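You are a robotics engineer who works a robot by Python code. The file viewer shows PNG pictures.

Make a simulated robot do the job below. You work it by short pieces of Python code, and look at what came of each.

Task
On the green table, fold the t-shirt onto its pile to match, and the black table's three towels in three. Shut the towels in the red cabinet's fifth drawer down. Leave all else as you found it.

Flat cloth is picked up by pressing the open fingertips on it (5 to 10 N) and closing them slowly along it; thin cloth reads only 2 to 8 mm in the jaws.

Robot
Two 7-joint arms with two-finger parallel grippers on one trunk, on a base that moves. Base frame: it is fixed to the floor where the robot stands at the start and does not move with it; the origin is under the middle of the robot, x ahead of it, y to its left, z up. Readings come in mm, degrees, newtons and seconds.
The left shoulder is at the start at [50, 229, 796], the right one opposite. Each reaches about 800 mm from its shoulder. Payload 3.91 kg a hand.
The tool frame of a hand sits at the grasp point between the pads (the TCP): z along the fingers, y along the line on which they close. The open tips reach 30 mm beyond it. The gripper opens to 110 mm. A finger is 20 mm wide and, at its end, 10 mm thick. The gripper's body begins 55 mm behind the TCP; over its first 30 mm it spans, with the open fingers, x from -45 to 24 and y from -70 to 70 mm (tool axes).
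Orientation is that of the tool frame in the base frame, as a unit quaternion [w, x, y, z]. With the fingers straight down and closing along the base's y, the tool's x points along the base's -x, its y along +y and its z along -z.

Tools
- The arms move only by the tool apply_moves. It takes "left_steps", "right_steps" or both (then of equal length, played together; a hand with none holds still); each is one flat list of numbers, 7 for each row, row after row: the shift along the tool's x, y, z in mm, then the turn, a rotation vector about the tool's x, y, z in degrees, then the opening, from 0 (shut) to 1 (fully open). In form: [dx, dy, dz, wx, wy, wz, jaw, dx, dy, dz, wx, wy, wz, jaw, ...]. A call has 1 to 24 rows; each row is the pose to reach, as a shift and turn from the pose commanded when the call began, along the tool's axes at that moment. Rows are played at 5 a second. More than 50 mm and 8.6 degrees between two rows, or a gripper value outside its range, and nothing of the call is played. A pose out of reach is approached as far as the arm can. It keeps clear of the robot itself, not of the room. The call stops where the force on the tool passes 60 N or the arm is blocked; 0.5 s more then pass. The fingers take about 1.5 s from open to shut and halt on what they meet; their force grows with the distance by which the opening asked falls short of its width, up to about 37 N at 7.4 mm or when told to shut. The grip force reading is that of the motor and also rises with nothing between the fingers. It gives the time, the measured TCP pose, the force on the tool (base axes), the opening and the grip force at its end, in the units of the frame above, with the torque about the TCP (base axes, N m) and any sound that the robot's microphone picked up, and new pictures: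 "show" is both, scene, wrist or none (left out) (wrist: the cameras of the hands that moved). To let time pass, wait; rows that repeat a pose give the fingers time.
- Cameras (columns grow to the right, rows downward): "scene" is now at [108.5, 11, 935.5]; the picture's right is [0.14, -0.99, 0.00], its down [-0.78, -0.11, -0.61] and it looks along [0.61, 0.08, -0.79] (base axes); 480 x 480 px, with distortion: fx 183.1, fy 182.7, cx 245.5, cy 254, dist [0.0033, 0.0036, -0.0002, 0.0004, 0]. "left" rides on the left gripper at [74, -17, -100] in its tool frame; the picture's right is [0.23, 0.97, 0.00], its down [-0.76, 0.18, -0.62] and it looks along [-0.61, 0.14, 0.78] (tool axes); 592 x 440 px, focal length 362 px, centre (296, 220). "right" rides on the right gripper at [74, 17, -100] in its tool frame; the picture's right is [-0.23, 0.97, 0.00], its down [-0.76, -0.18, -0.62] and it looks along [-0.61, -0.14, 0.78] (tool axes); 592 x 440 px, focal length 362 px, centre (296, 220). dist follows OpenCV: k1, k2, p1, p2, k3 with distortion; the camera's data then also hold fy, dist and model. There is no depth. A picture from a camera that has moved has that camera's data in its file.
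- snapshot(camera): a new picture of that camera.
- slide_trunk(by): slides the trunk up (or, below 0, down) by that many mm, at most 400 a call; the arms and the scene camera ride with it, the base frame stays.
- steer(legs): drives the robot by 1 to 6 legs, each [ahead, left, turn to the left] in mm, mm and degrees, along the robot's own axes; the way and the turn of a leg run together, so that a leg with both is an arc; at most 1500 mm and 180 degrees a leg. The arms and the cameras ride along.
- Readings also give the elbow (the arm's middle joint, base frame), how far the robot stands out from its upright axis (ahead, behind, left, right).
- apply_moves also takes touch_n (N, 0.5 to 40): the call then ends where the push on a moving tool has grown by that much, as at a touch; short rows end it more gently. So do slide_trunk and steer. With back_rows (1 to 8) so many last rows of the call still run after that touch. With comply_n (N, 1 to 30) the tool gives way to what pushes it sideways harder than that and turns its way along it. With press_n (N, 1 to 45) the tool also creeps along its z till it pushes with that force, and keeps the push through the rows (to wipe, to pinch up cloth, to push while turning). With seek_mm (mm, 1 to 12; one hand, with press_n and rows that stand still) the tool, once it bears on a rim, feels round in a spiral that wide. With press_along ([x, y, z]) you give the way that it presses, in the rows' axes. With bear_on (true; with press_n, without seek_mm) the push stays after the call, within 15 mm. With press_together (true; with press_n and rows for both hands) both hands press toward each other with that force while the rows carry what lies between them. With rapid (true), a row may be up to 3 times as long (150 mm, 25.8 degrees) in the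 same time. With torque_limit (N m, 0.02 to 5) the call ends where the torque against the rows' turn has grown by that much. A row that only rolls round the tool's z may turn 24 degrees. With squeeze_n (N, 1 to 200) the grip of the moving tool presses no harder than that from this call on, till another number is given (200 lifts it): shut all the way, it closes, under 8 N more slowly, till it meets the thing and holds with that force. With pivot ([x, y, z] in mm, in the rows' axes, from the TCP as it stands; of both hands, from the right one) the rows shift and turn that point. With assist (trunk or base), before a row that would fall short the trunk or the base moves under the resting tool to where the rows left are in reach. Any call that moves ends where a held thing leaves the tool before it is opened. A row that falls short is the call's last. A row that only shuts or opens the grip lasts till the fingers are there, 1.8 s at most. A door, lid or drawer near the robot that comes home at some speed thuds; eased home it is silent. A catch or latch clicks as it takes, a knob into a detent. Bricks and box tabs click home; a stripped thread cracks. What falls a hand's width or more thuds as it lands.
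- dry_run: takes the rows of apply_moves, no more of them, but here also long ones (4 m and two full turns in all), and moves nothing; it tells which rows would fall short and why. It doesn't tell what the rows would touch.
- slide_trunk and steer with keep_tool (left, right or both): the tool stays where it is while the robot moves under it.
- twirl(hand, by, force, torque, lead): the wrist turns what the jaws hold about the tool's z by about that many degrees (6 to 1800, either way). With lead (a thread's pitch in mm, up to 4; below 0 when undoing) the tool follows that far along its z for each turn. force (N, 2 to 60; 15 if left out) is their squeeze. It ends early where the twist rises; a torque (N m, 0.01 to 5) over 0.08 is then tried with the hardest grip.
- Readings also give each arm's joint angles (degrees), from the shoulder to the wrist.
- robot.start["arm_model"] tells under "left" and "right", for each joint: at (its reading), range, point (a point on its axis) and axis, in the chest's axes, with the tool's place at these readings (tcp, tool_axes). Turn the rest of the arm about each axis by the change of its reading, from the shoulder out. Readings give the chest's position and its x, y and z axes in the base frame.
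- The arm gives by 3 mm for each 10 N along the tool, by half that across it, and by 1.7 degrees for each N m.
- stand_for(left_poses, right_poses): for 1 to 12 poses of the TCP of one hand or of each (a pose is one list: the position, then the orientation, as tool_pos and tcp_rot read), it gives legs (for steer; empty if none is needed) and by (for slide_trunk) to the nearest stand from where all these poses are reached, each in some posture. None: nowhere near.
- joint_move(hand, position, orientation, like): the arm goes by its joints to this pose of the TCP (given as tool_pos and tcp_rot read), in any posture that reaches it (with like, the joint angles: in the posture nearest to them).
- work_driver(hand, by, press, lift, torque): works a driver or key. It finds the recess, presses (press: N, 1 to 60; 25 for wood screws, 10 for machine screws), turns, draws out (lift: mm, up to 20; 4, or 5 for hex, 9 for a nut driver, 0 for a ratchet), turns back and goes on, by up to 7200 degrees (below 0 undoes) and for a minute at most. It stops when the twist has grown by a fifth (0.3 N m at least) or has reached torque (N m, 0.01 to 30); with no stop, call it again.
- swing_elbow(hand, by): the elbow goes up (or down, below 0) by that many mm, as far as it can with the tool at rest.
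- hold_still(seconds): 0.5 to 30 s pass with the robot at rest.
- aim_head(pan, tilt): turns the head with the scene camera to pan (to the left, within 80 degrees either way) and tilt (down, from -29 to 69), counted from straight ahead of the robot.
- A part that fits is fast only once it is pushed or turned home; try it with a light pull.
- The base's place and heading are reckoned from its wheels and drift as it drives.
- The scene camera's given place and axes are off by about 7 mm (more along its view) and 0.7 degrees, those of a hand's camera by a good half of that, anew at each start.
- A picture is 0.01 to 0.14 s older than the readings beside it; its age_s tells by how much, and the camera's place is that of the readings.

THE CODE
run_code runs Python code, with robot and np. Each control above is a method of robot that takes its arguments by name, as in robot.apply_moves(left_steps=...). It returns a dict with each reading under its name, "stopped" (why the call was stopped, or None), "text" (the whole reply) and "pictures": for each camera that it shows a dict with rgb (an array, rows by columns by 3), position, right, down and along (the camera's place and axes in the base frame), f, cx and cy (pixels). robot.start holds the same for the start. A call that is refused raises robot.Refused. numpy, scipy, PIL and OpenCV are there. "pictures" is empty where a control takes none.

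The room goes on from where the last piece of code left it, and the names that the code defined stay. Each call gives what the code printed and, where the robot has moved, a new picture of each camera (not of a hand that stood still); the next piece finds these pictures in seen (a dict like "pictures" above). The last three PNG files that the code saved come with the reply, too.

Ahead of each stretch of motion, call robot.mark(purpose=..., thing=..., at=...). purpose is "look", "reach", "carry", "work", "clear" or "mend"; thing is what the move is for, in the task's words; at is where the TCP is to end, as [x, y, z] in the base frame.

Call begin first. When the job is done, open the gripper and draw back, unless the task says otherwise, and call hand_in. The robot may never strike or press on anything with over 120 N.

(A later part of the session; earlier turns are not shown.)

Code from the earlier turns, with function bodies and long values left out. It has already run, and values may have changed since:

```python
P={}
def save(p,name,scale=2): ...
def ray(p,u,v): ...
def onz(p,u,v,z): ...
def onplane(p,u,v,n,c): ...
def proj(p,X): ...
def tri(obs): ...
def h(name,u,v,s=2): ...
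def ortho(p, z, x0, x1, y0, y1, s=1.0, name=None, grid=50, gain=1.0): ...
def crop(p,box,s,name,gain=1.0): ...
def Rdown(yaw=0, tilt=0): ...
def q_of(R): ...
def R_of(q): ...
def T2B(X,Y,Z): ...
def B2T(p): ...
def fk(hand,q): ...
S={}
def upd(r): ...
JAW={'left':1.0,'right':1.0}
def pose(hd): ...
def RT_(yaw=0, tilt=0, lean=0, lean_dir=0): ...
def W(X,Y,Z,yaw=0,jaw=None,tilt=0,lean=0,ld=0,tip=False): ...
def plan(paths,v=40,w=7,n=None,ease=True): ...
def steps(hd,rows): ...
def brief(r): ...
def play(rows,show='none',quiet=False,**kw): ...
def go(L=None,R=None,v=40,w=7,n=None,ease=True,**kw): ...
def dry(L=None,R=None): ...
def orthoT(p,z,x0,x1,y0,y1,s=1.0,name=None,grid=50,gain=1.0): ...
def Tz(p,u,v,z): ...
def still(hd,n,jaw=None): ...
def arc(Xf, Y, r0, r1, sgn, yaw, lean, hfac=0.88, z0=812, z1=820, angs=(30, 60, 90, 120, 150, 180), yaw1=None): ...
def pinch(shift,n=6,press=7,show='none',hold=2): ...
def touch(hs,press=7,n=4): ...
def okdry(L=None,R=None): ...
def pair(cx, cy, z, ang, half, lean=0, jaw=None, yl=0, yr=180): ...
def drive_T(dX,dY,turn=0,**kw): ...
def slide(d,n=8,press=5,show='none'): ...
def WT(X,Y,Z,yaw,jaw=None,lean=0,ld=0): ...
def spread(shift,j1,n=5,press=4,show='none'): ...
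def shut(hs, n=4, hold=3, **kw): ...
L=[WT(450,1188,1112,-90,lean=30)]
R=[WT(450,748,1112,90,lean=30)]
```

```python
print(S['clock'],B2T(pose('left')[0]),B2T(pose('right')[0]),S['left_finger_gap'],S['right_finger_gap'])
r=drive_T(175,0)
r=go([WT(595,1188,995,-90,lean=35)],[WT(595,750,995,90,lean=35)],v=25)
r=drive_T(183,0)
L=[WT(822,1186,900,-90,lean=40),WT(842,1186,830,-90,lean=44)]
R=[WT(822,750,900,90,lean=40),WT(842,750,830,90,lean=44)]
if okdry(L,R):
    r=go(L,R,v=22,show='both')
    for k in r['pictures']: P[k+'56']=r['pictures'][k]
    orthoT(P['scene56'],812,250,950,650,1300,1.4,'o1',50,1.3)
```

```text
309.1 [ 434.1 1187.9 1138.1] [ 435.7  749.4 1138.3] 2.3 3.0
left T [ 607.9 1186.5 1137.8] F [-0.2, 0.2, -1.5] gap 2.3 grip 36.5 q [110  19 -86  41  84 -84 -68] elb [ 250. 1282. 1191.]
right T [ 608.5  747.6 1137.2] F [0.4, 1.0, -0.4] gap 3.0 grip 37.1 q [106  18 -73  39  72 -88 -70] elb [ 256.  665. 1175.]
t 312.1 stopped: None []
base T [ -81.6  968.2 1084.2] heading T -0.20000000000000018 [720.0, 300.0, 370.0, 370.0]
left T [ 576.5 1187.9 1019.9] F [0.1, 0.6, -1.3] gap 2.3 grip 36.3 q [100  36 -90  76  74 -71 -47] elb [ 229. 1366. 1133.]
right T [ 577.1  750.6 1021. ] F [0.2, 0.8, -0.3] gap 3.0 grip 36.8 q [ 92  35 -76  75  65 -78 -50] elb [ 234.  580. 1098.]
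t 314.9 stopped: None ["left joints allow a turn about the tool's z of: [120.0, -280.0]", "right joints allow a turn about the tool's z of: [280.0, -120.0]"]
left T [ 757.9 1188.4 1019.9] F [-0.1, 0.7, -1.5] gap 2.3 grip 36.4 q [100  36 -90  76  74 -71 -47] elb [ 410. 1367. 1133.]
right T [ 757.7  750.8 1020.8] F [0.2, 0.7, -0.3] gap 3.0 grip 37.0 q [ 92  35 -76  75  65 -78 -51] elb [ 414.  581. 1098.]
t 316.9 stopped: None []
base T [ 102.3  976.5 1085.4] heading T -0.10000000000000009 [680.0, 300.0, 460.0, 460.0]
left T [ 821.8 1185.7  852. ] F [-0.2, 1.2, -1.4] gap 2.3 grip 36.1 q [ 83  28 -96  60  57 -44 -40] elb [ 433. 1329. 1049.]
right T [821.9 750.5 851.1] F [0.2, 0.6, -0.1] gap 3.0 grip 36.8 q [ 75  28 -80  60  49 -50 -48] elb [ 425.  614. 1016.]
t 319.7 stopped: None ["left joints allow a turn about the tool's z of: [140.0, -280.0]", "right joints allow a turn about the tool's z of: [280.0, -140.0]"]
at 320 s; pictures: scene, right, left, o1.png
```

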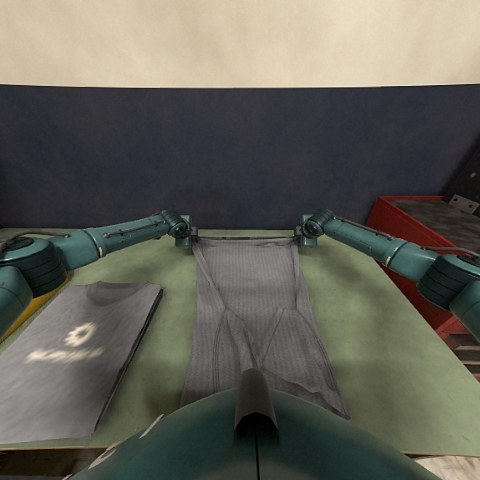

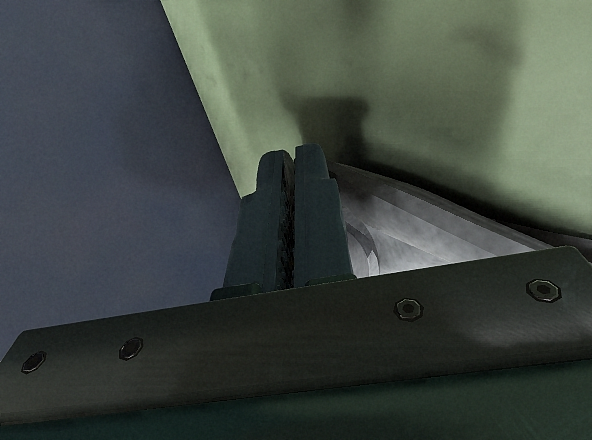

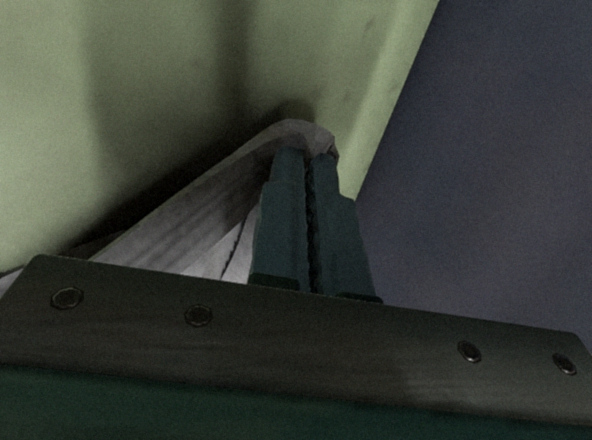

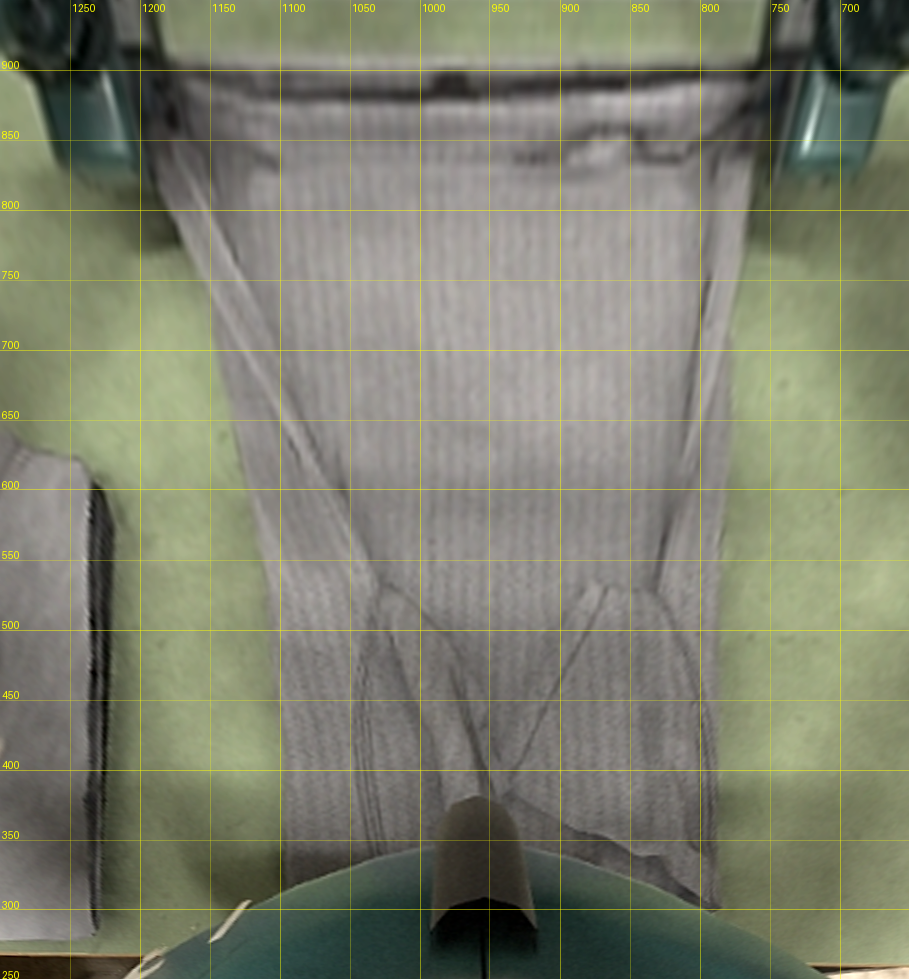

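```python
L=[WT(866,1178,826,-90,lean=46)]
R=[WT(884,748,826,90,lean=47)]
if okdry(L,R):
    r=go(L,R,v=12,show='both')
    for k in r['pictures']: P[k+'57']=r['pictures'][k]
    orthoT(P['scene57'],812,250,980,650,1300,1.4,'o1',50,1.3)
    crop(P['scene57'],(170,205,330,285),7,'c1',1.3)
```

```text
left T [ 844.6 1178.5  846.5] F [0.0, 1.6, -1.6] gap 2.3 grip 36.1 q [ 81  23 -96  52  57 -40 -43] elb [ 441. 1304. 1040.]
right T [861.8 747.7 846.1] F [-0.5, 0.5, 0.0] gap 3.0 grip 37.3 q [ 75  20 -79  43  52 -41 -56] elb [ 439.  654. 1013.]
t 321.2 stopped: None ["left joints allow a turn about the tool's z of: [140.0, -280.0]", "right joints allow a turn about the tool's z of: [280.0, -120.0]"]
at 322 s; pictures: scene, right, left, o1.png, c1.png
```

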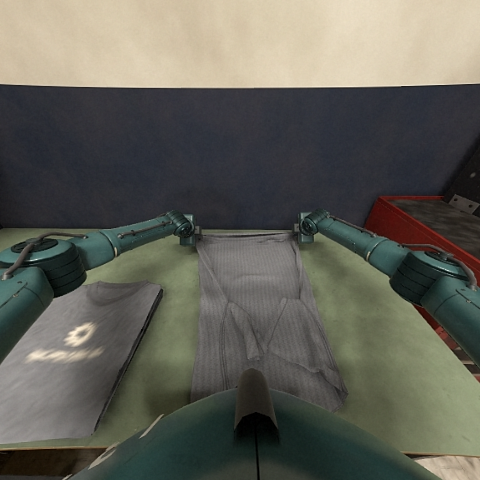

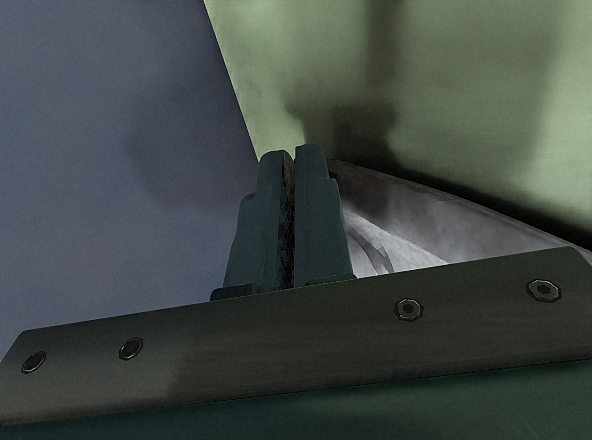

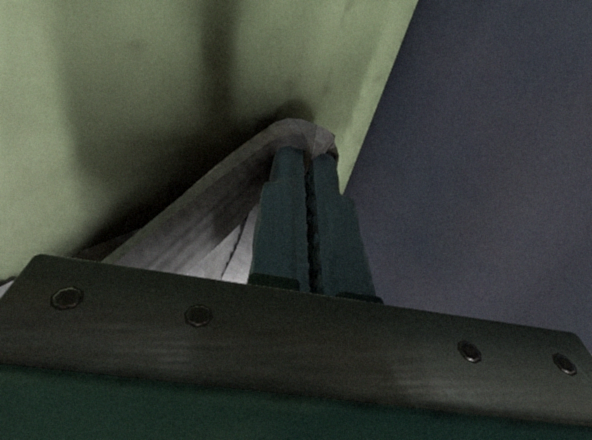

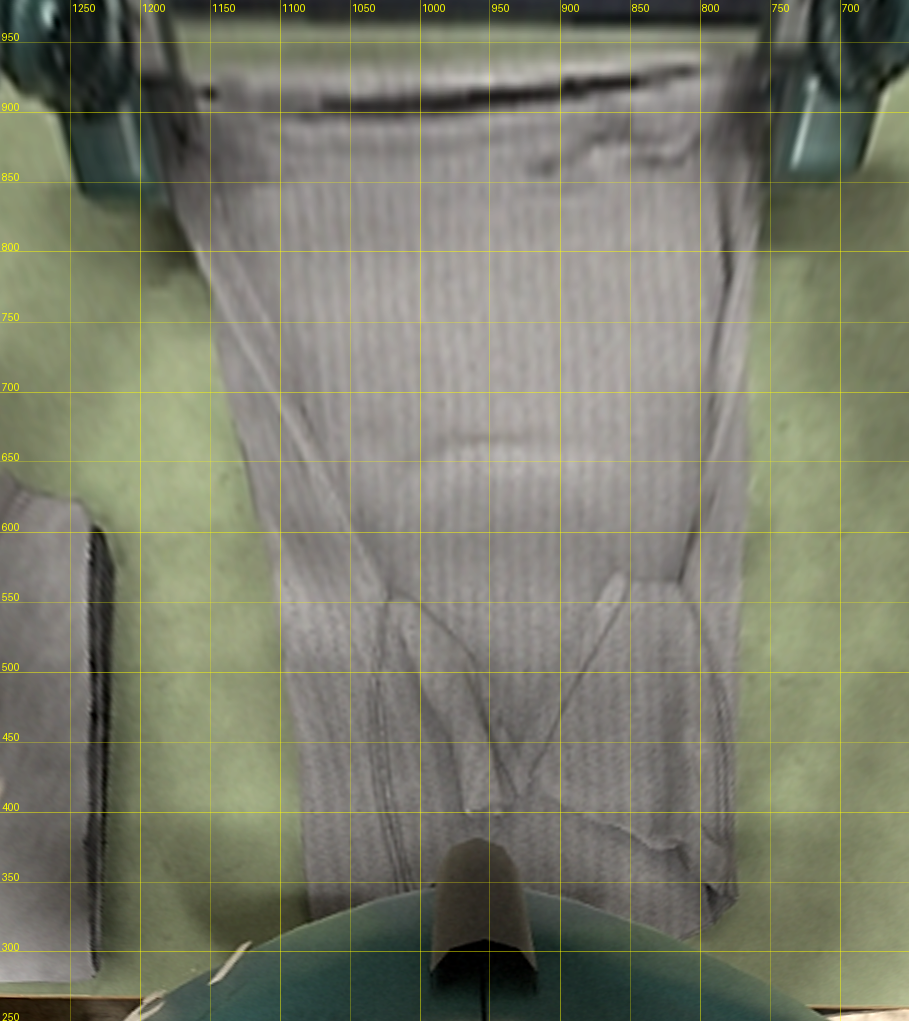

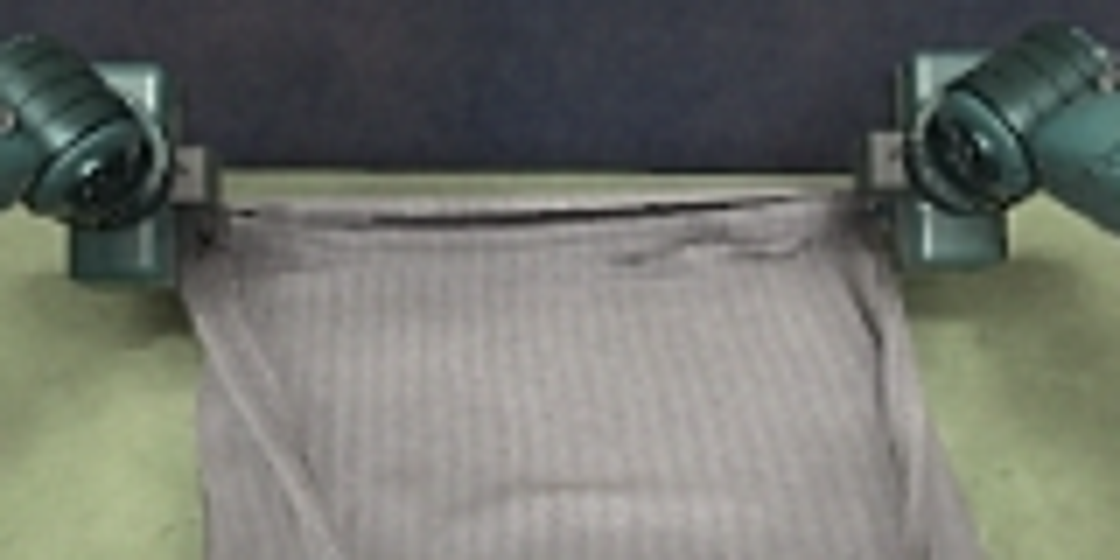

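```python
L=[WT(866,1178,826,-90,0.3,lean=46),WT(835,1185,868,-100,0.33,lean=44),WT(800,1160,925,-170,0.33,lean=36)]
R=[WT(884,748,826,90,0.3,lean=47),WT(850,742,868,100,0.33,lean=44),WT(810,770,925,170,0.33,lean=36)]
if okdry(L,R):
    r=go(L,R,v=22,show='both')
    for k in r['pictures']: P[k+'58']=r['pictures'][k]
    orthoT(P['scene58'],812,250,980,650,1300,1.4,'o1',50,1.3)
    orthoT(P['left58'],808,720,960,960,1260,3,'o2',25,1.6)
    orthoT(P['right58'],808,720,960,670,970,3,'o3',25,1.3)
```

```text
left T [ 782.1 1159.3  949.4] F [0.1, 1.3, -1.6] gap 37.2 grip 0.2 q [ 100   30 -103   71   74  -59 -121] elb [ 428. 1337. 1126.]
right T [792.9 770.3 950. ] F [0.5, 0.0, -0.1] gap 36.9 grip 0.1 q [  91   30  -88   66   67  -64 -128] elb [ 429.  606. 1091.]
t 325.9 stopped: None ["left joints allow a turn about the tool's z of: [50.0, -350.0]", "right joints allow a turn about the tool's z of: [360.0, -40.0]"]
at 326 s; pictures: scene, right, left, o1.png, o2.png, o3.png
```

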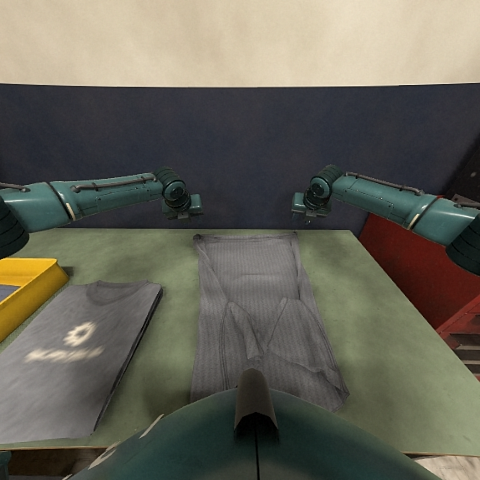

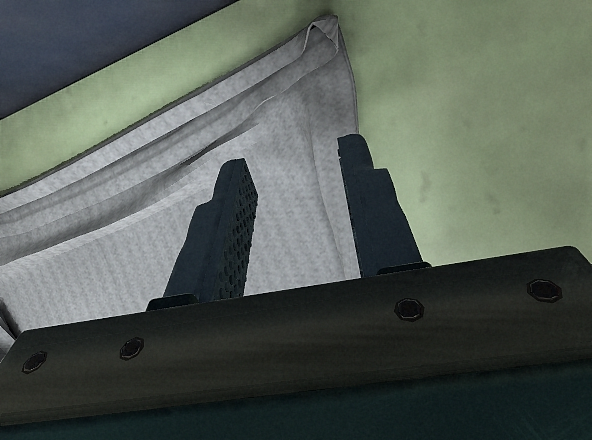

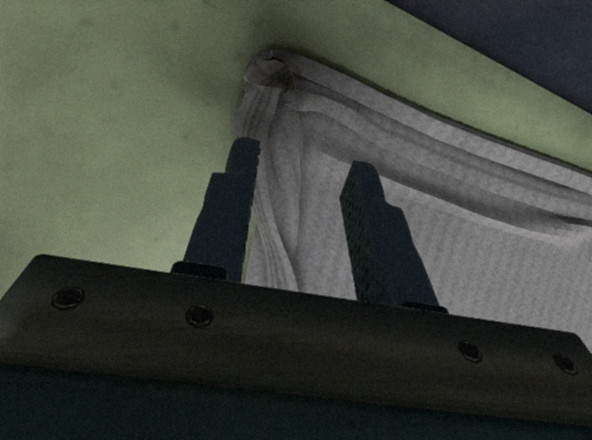

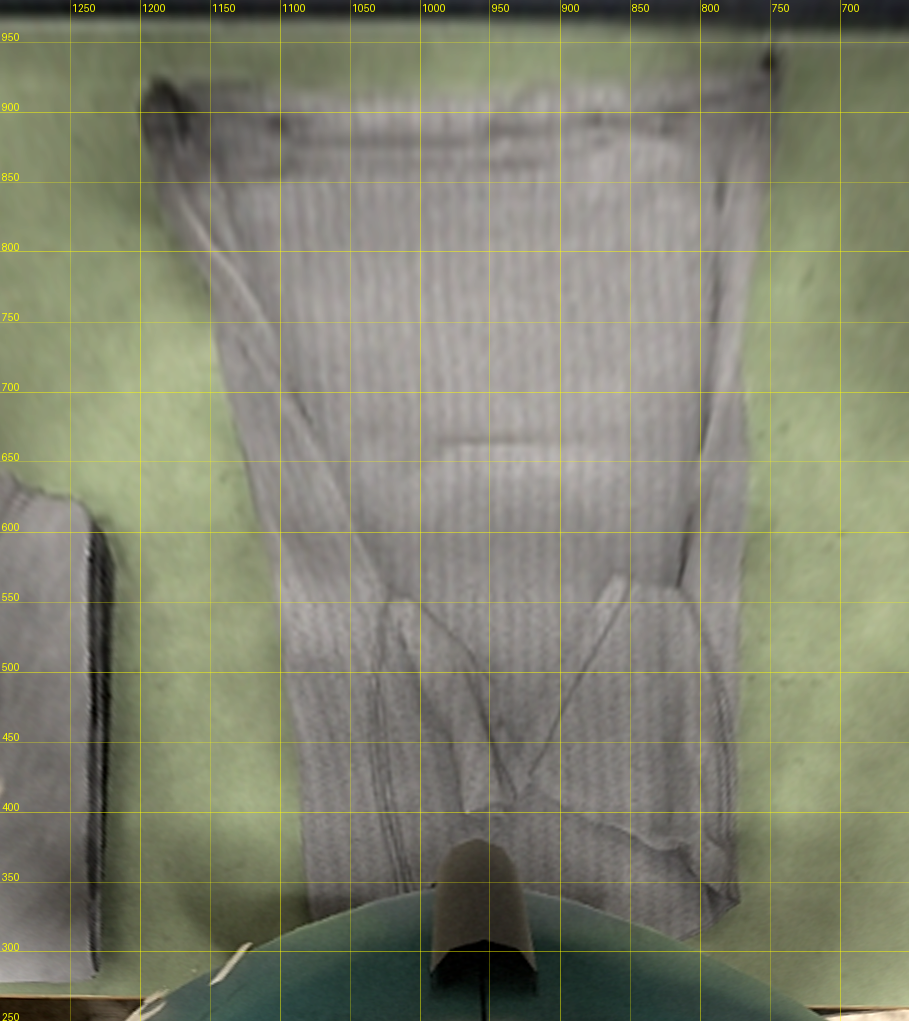

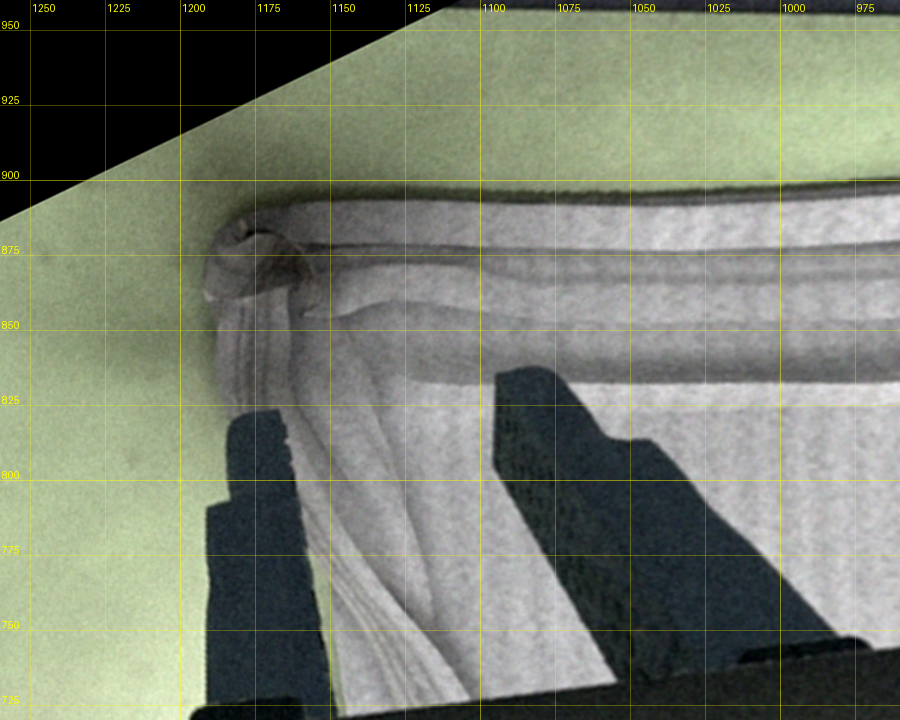

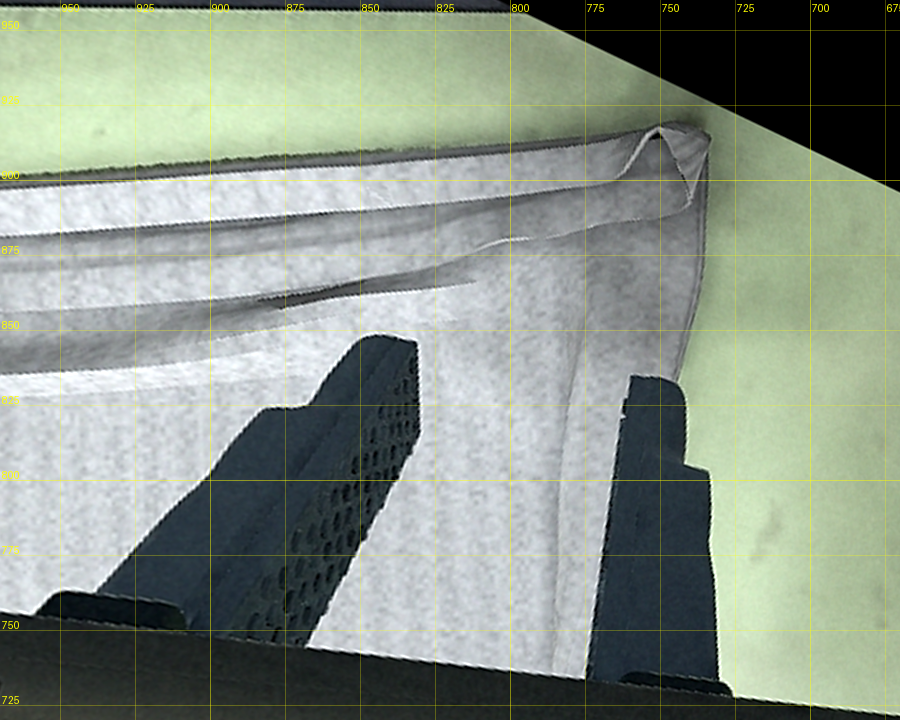

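```python
robot.mark(purpose='mend',thing='refold the sides of the t-shirt at the hem',at=list(T2B(845,1008,845)))
L=[WT(858,1172,862,-180,0.36,lean=44),WT(868,1172,812,-180,0.36,lean=45)]
R=[WT(862,760,862,180,0.31,lean=44),WT(874,759,811,180,0.31,lean=45)]
if okdry(L+[WT(858,1008,826,-180,lean=48)],R+[WT(864,896,826,180,lean=48)]):
    r=go(L,R,v=25)
    r=touch(['left','right'],press=7,n=5)
    r=shut(['left','right'],press_n=7,show='wrist')
```

```text
left T [ 846.6 1172.8  832.9] F [0.2, 1.6, -1.9] gap 39.1 grip 0.1 q [  85   20 -107   48   66  -36 -132] elb [ 448. 1288. 1053.]
right T [852.5 758.3 831.4] F [0.1, -0.1, 0.0] gap 33.8 grip 0.0 q [  79   20  -92   44   60  -39 -141] elb [ 443.  656. 1028.]
t 328.0 stopped: None ["left joints allow a turn about the tool's z of: [40.0, -360.0]", "right joints allow a turn about the tool's z of: [360.0, -30.0]"]
left T [ 853.8 1171.9  828.2] F [-1.5, 2.2, 2.9] gap 39.1 grip 0.1 q [  83   18 -106   43   68  -35 -136] elb [ 451. 1276. 1045.]
right T [858.4 758.  827.7] F [-1.1, -0.3, 4.0] gap 33.8 grip 0.1 q [  78   18  -92   39   62  -38 -144] elb [ 445.  668. 1024.]
t 329.4 stopped: None ["left joints allow a turn about the tool's z of: [40.0, -360.0]", "right joints allow a turn about the tool's z of: [360.0, -30.0]"]
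left T [ 857.3 1171.8  827.8] F [-1.5, 0.8, 8.0] gap 6.5 grip 5.6 q [  83   17 -105   40   69  -34 -137] elb [ 451. 1270. 1042.]
right T [861.4 759.2 827.9] F [0.5, 1.6, 6.5] gap 2.7 grip 37.1 q [  78   17  -91   37   63  -37 -145] elb [ 446.  672. 1023.]
t 331.4 stopped: None ["left joints allow a turn about the tool's z of: [30.0, -330.0]", "right joints allow a turn about the tool's z of: [340.0, -30.0]"]
at 331 s; pictures: scene, right, left
```

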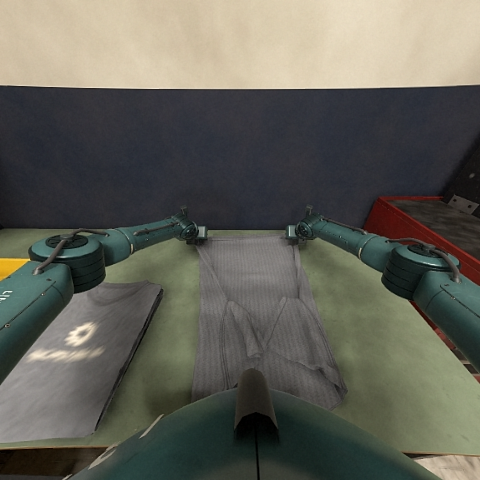

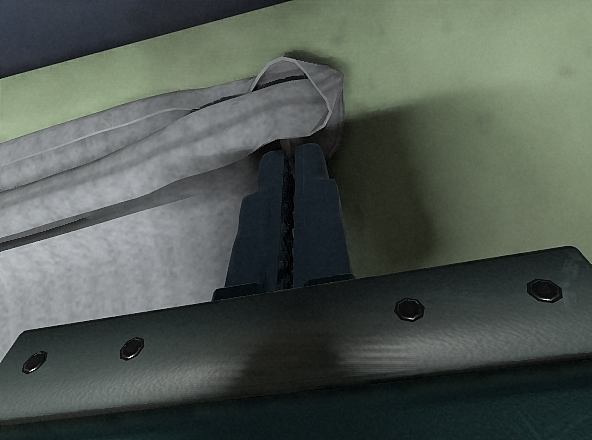

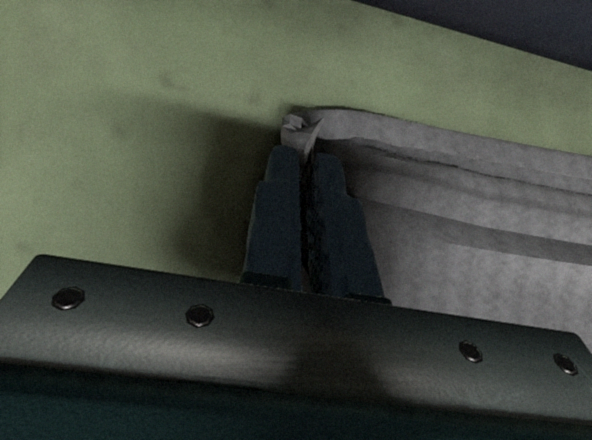

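```python
L=[WT(877,1145,846,-180,lean=46),WT(872,1090,866,-180,lean=47),WT(868,1040,852,-180,lean=48),WT(866,1018,826,-180,lean=49)]
if okdry(L):
    r=go(L,v=20,show='both')
    for k in r['pictures']: P[k+'59']=r['pictures'][k]
    orthoT(P['scene59'],812,250,980,650,1300,1.4,'o1',50,1.3)
```

```text
left T [ 842.8 1018.8  838.1] F [0.0, 1.9, -1.4] gap 3.8 grip 37.3 q [  82   -1 -106   36   55  -42 -119] elb [ 458. 1176. 1040.]
right T [861.6 759.2 827.9] F [-1.8, 1.3, 8.0] gap 2.7 grip 36.9 q [  78   17  -91   37   62  -37 -145] elb [ 446.  672. 1023.]
t 334.9 stopped: None ["left joints allow a turn about the tool's z of: [60.0, -320.0]"]
at 335 s; pictures: scene, left, o1.png
```

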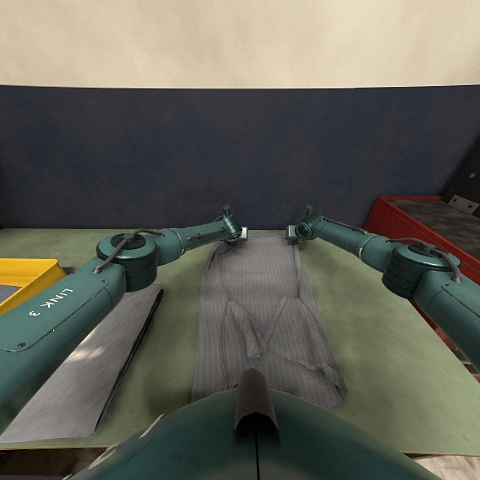

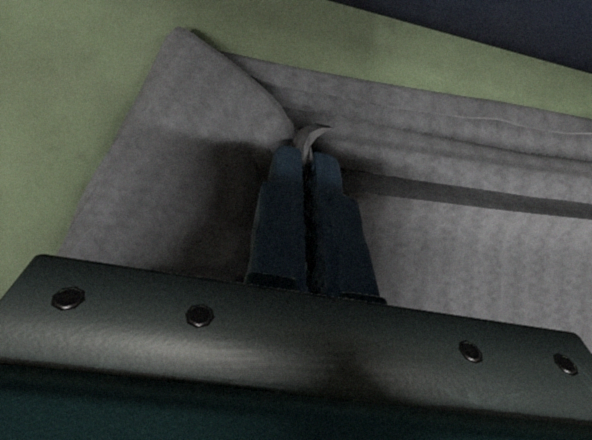

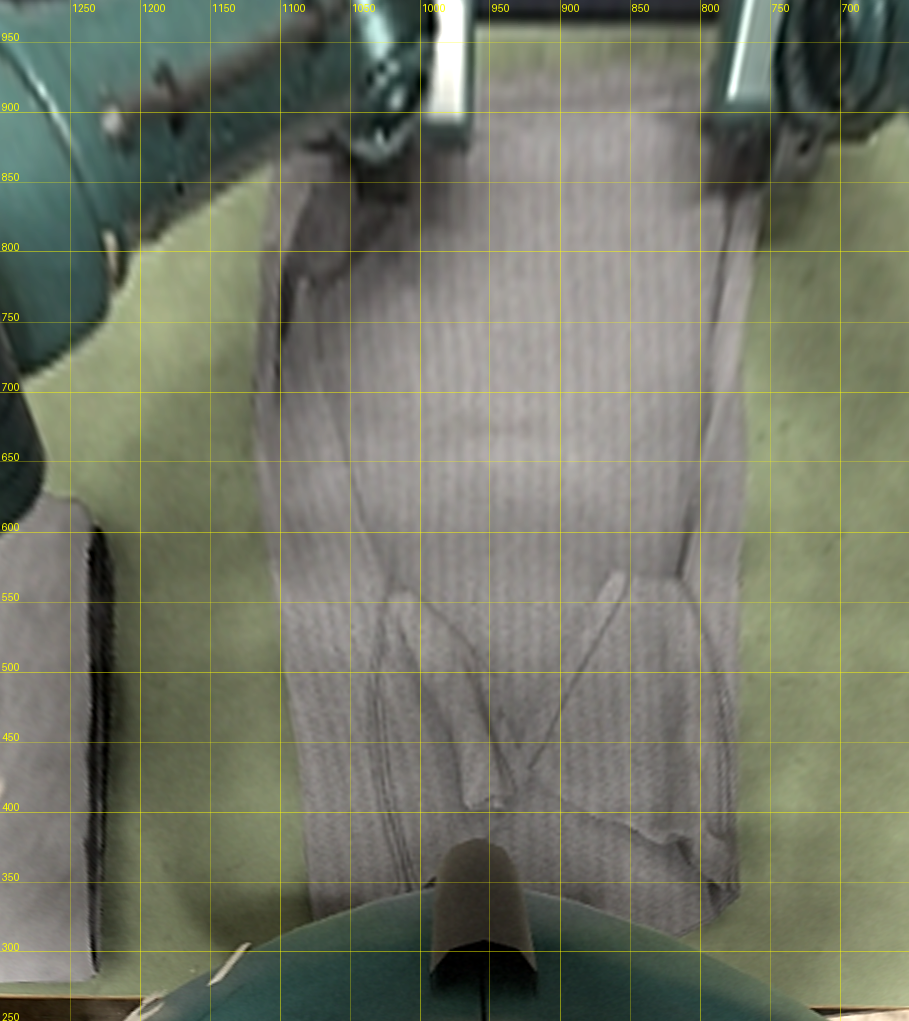

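```python
print(pose('left'),pose('right'))
print(JAW)
r=robot.snapshot(camera='scene'); P['scene60']=r['pictures']['scene']
r=robot.snapshot(camera='left'); P['left60']=r['pictures']['left']
r=robot.snapshot(camera='right'); P['right60']=r['pictures']['right']
save(P['scene60'],'a.png',2); save(P['left60'],'b.png',1.5); save(P['right60'],'c.png',1.5)
```

```text
(array([903.4, 965.4, 838.1]), array([[ 0.7, -0.1,  0.7],
       [-0. , -1. , -0. ],
       [ 0.7, -0. , -0.7]])) (array([906.3, 705.2, 827.9]), array([[ 0.7, -0.1,  0.7],
       [-0. , -1. , -0. ],
       [ 0.7, -0. , -0.7]]))
{'left': 0.0, 'right': 0.0}
at 335 s; pictures: a.png.png, b.png.png, c.png.png
```

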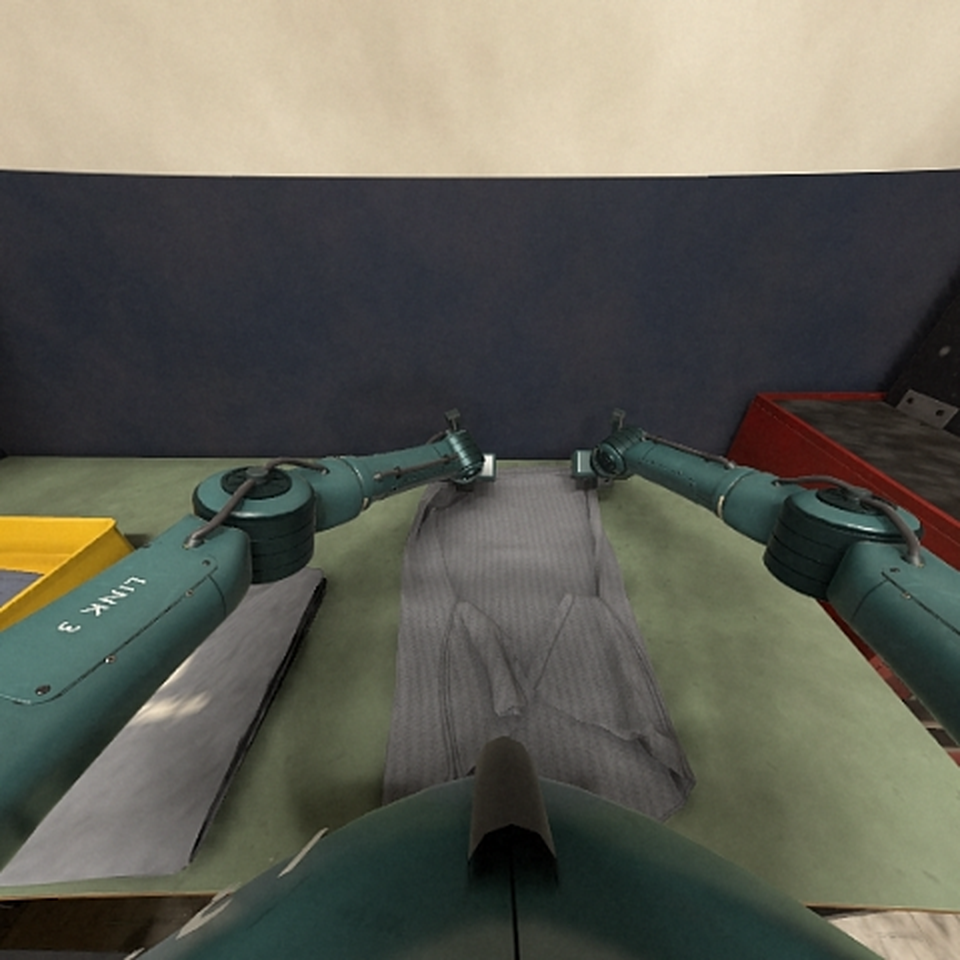

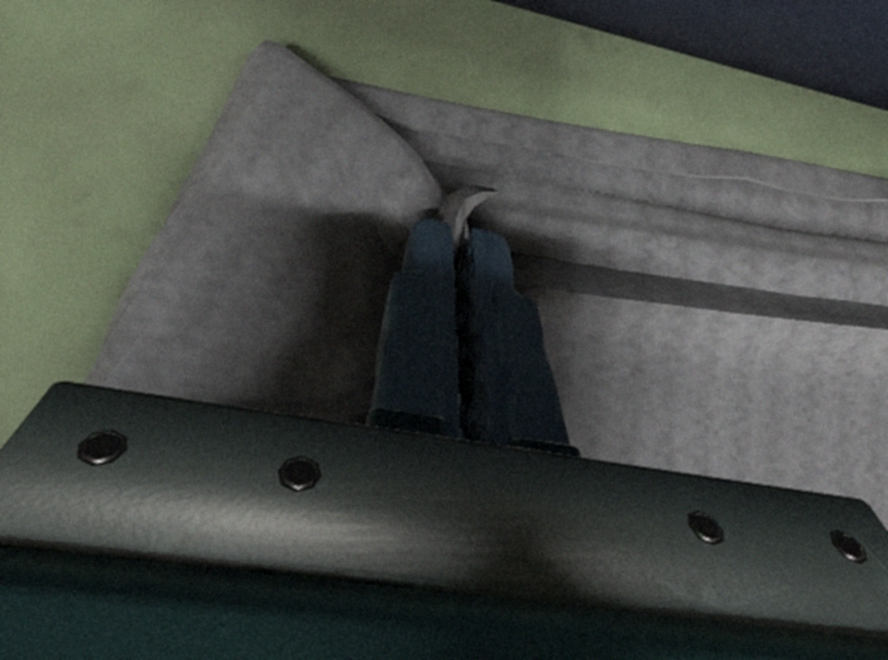

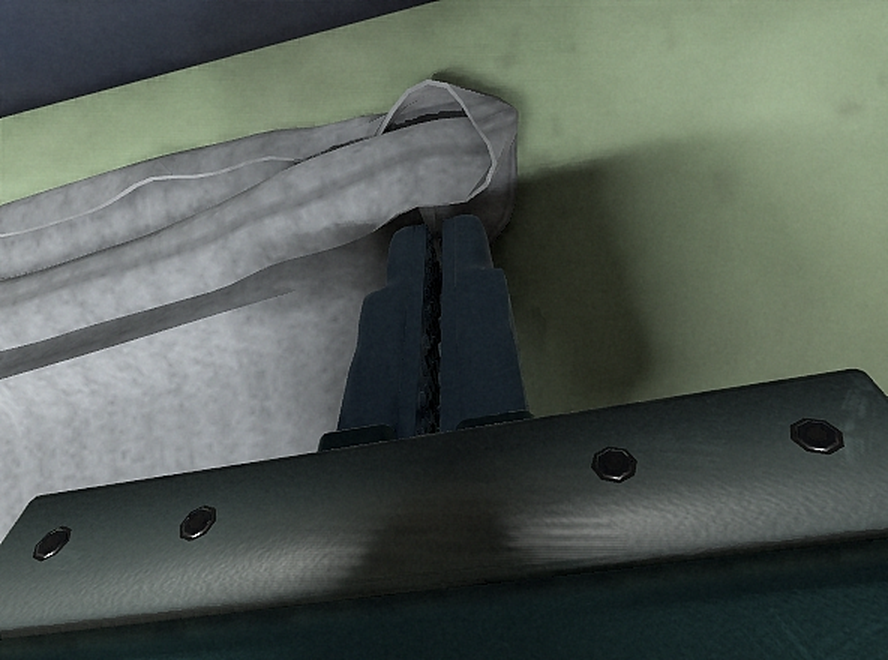

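```python
orthoT(P['scene60'],815,220,960,680,1540,1.2,'a',50,1.5)
for hd in('left','right'):
    p,R=pose(hd); print(hd,B2T(p+30*R[:,2]))
print(S.keys())
print({k:v for k,v in S.items() if k not in('text','pictures')})
```

```text
left [ 865.2 1018.8  818.1]
right [882.9 759.4 806.8]
dict_keys(['stopped', 'clock', 'left_tool_pos', 'left_tcp_rot', 'left_force', 'left_moment', 'left_finger_gap', 'left_grasp_force', 'left_joint angles', 'left_elbow', 'right_tool_pos', 'right_tcp_rot', 'right_force', 'right_moment', 'right_finger_gap', 'right_grasp_force', 'right_joint angles', 'right_elbow', 'trunk travel left (down, up)', 'robot x, y, heading', 'stands out', 'chest position', 'chest axes', 'head pan, tilt', "left joints allow a turn about the tool's z of", "right joints allow a turn about the tool's z of", 'left_mean force', 'right_mean force', 'right hand out of reach, approached as far as the arm can'])
{'stopped': None, 'clock': 334.9, 'left_tool_pos': [903.4, 965.4, 838.1], 'left_tcp_rot': [0.01, 0.912, -0.03, 0.409], 'left_force': [0.0, 1.9, -1.4], 'left_moment': [-0.2, -0.2, -0.16], 'left_finger_gap': 3.8, 'left_grasp_force': 37.3, 'left_joint angles': [82.4, -0.8, -105.6, 36.0, 55.3, -41.5, -119.0], 'left_elbow': [529.1, 1146.1, 1039.9], 'right_tool_pos': [906.3, 705.2, 827.9], 'right_tcp_rot': [0.008, 0.922, -0.028, 0.385], 'right_force': [-1.8, 1.3, 8.0], 'right_moment': [0.05, -0.05, 0.0], 'right_finger_gap': 2.7, 'right_grasp_force': 36.9, 'right_joint angles': [78.0, 16.8, -91.0, 37.4, 62.5, -37.2, -145.2], 'right_elbow': [486.0, 643.1, 1023.0], 'trunk travel left (down, up)': [-305.0, 198.0], 'robot x, y, heading': [162.2, 968.3, -3.6], 'stands out': [790.0, 300.0, 300.0, 360.0], 'chest position': [159.2, 964.9, 1086.2], 'chest axes': [[0.9979, -0.0643, 0.0012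], [0.0643, 0.9979, -0.0004], [-0.0012, 0.0005, 1.0]], 'head pan, tilt': [0.0, 38.1], "left joints allow a turn about the tool's z of": [60.0, -320.0], "right joints allow a turn about the tool's z of": [340.0, -30.0], 'left_mean force': [-0.63, 1.85, 0.2], 'right_mean force': [-0.28, -0.07, 1.72], 'right hand out of reach, approached as far as the arm can': "row 5 (row 5: the arm would meet the robot's body; short by 6.0 mm and 0.0 degrees)"}
at 335 s; pictures: a.png
```

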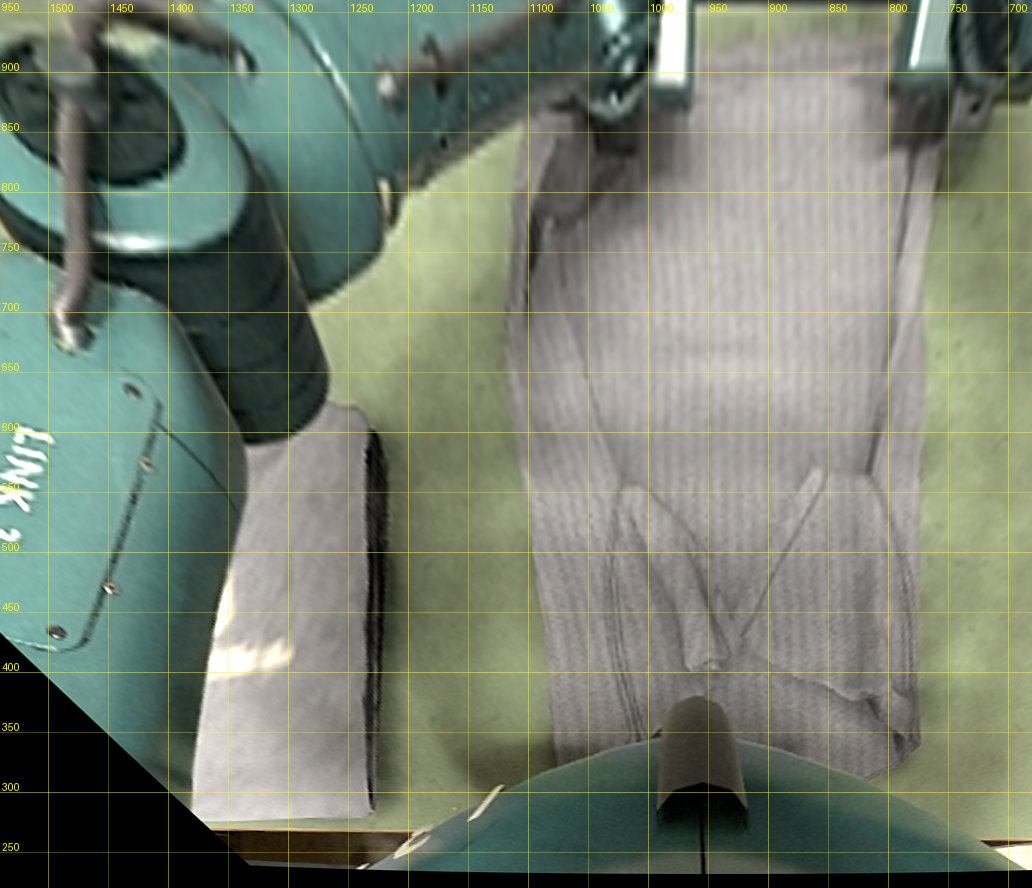

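```python
robot.mark(purpose='reach',thing='t-shirt, middle of the left flap',at=list(T2B(720,1088,860)))
L=[WT(862,1017,819,-180,0.2,lean=49),WT(835,1017,850,-180,0.25,lean=47),WT(770,1050,880,-140,0.3,lean=25),WT(720,1088,835,-90,0.3,lean=0)]
if okdry(L):
    r=go(L,show='both')
    P['left61']=r['pictures']['left']; P['scene61']=r['pictures']['scene']
    orthoT(P['left61'],810,560,960,900,1200,2.2,'a',50,1.5); save(P['left61'],'b',1.5)
```

```text
left T [ 719.9 1087.9  864.5] F [-0.3, 0.2, -0.1] gap 31.9 grip 0.2 q [ 87  11 -91  44  89 -87 -56] elb [ 460. 1239. 1069.]
right T [861.7 759.2 827.9] F [-1.9, 1.4, 8.2] gap 2.7 grip 37.3 q [  78   17  -91   38   62  -38 -145] elb [ 446.  672. 1022.]
t 339.2 stopped: None ["left joints allow a turn about the tool's z of: [110.0, -220.0]"]
at 339 s; pictures: scene, left, a.png, b.png
```

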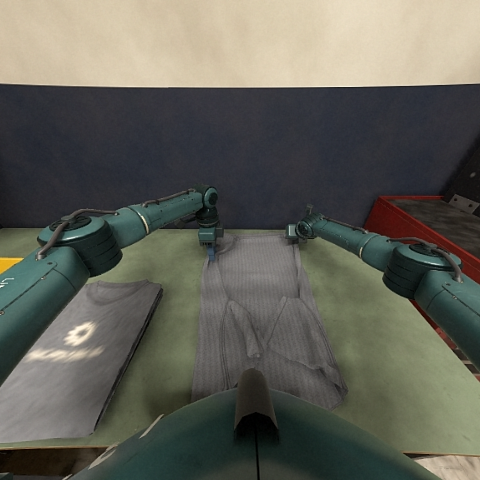

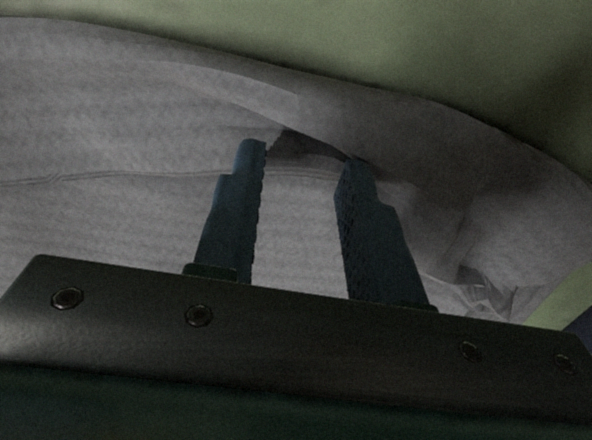

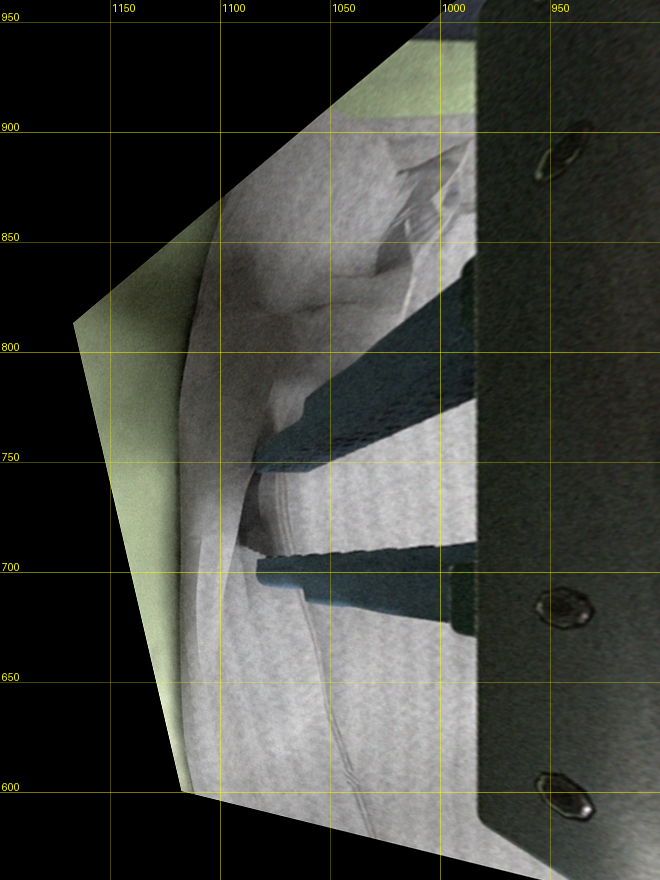

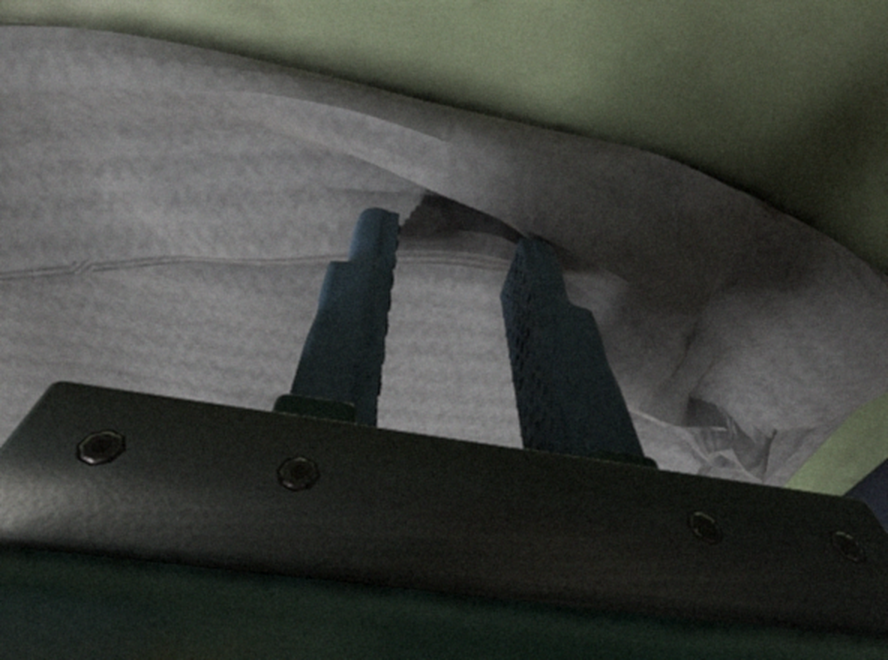

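```python
robot.mark(purpose='reach',thing='t-shirt, middle of the left flap',at=list(T2B(724,1085,840)))
go([WT(724,1085,812,-90,0.3)],v=20)
touch(['left'],n=4)
r=shut(['left'],n=3,hold=3,press_n=7)
```

```text
left T [ 723.9 1085.   842. ] F [-0.4, 0.4, 0.4] gap 31.9 grip 0.0 q [ 85   8 -91  40  88 -85 -58] elb [ 460. 1224. 1057.]
right T [861.7 759.1 827.9] F [-1.6, 1.6, 8.3] gap 2.7 grip 36.9 q [  78   17  -91   38   62  -38 -145] elb [ 446.  672. 1022.]
t 340.2 stopped: None ["left joints allow a turn about the tool's z of: [110.0, -230.0]"]
left T [ 723.8 1084.7  834.9] F [-1.5, 0.3, 5.2] gap 31.5 grip 0.1 q [ 84   8 -91  39  88 -85 -59] elb [ 460. 1223. 1053.]
right T [861.6 759.1 827.9] F [-0.5, 1.7, 7.1] gap 2.7 grip 36.3 q [  78   17  -91   38   62  -37 -145] elb [ 446.  672. 1022.]
t 341.1 stopped: None ["left joints allow a turn about the tool's z of: [110.0, -230.0]"]
left T [ 724.8 1084.5  833.8] F [-0.3, -0.3, 7.6] gap 2.3 grip 32.0 q [ 84   8 -90  39  87 -84 -58] elb [ 460. 1224. 1052.]
right T [861.6 759.1 827.9] F [-0.3, 1.7, 7.2] gap 2.7 grip 37.1 q [  78   17  -91   38   62  -37 -145] elb [ 446.  672. 1022.]
t 343.0 stopped: None ["left joints allow a turn about the tool's z of: [110.0, -230.0]"]
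at 343 s; pictures: scene, left
```

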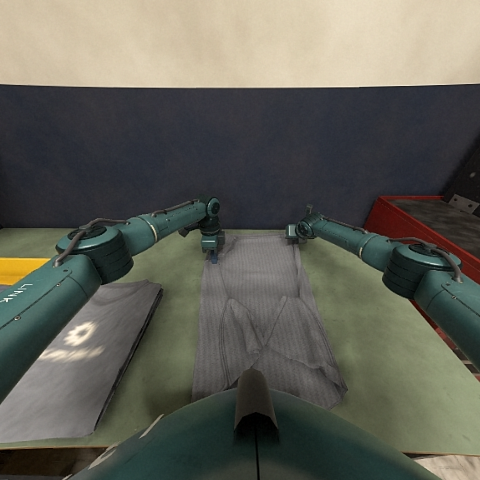

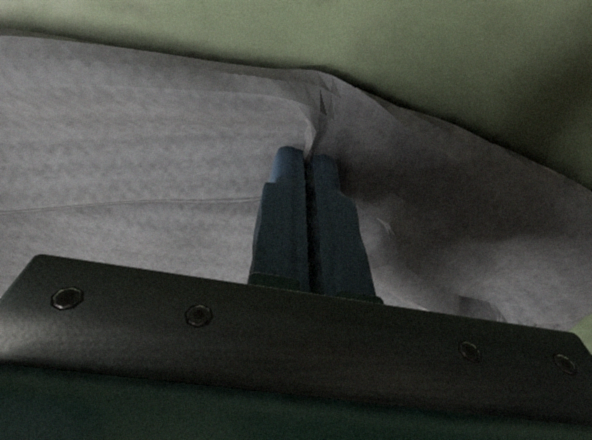

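```python
robot.mark(purpose='work',thing='t-shirt, left flap',at=list(T2B(728,1015,850)))
L=[WT(726,1070,826,-90,0),WT(728,1040,828,-90,0,lean=8,ld=-90),WT(728,1015,818,-90,0,lean=15,ld=-90)]
if okdry(L):
    r=go(L,v=20,show='both')
    P['left62']=r['pictures']['left']; P['scene62']=r['pictures']['scene']
    orthoT(P['left62'],806,560,960,900,1200,2.2,'a',50,1.5); orthoT(P['scene62'],815,220,960,680,1300,1.2,'b',50,1.5)
```

```text
left T [ 727.3 1023.5  844.1] F [-0.2, 0.5, 0.0] gap 2.3 grip 31.9 q [ 82   4 -82  34  92 -81 -62] elb [ 459. 1204. 1043.]
right T [861.7 759.1 827.9] F [-1.4, 1.4, 7.9] gap 2.7 grip 36.9 q [  78   17  -91   38   62  -38 -145] elb [ 446.  672. 1022.]
t 344.5 stopped: None ["left joints allow a turn about the tool's z of: [110.0, -230.0]"]
at 345 s; pictures: scene, left, a.png, b.png
```

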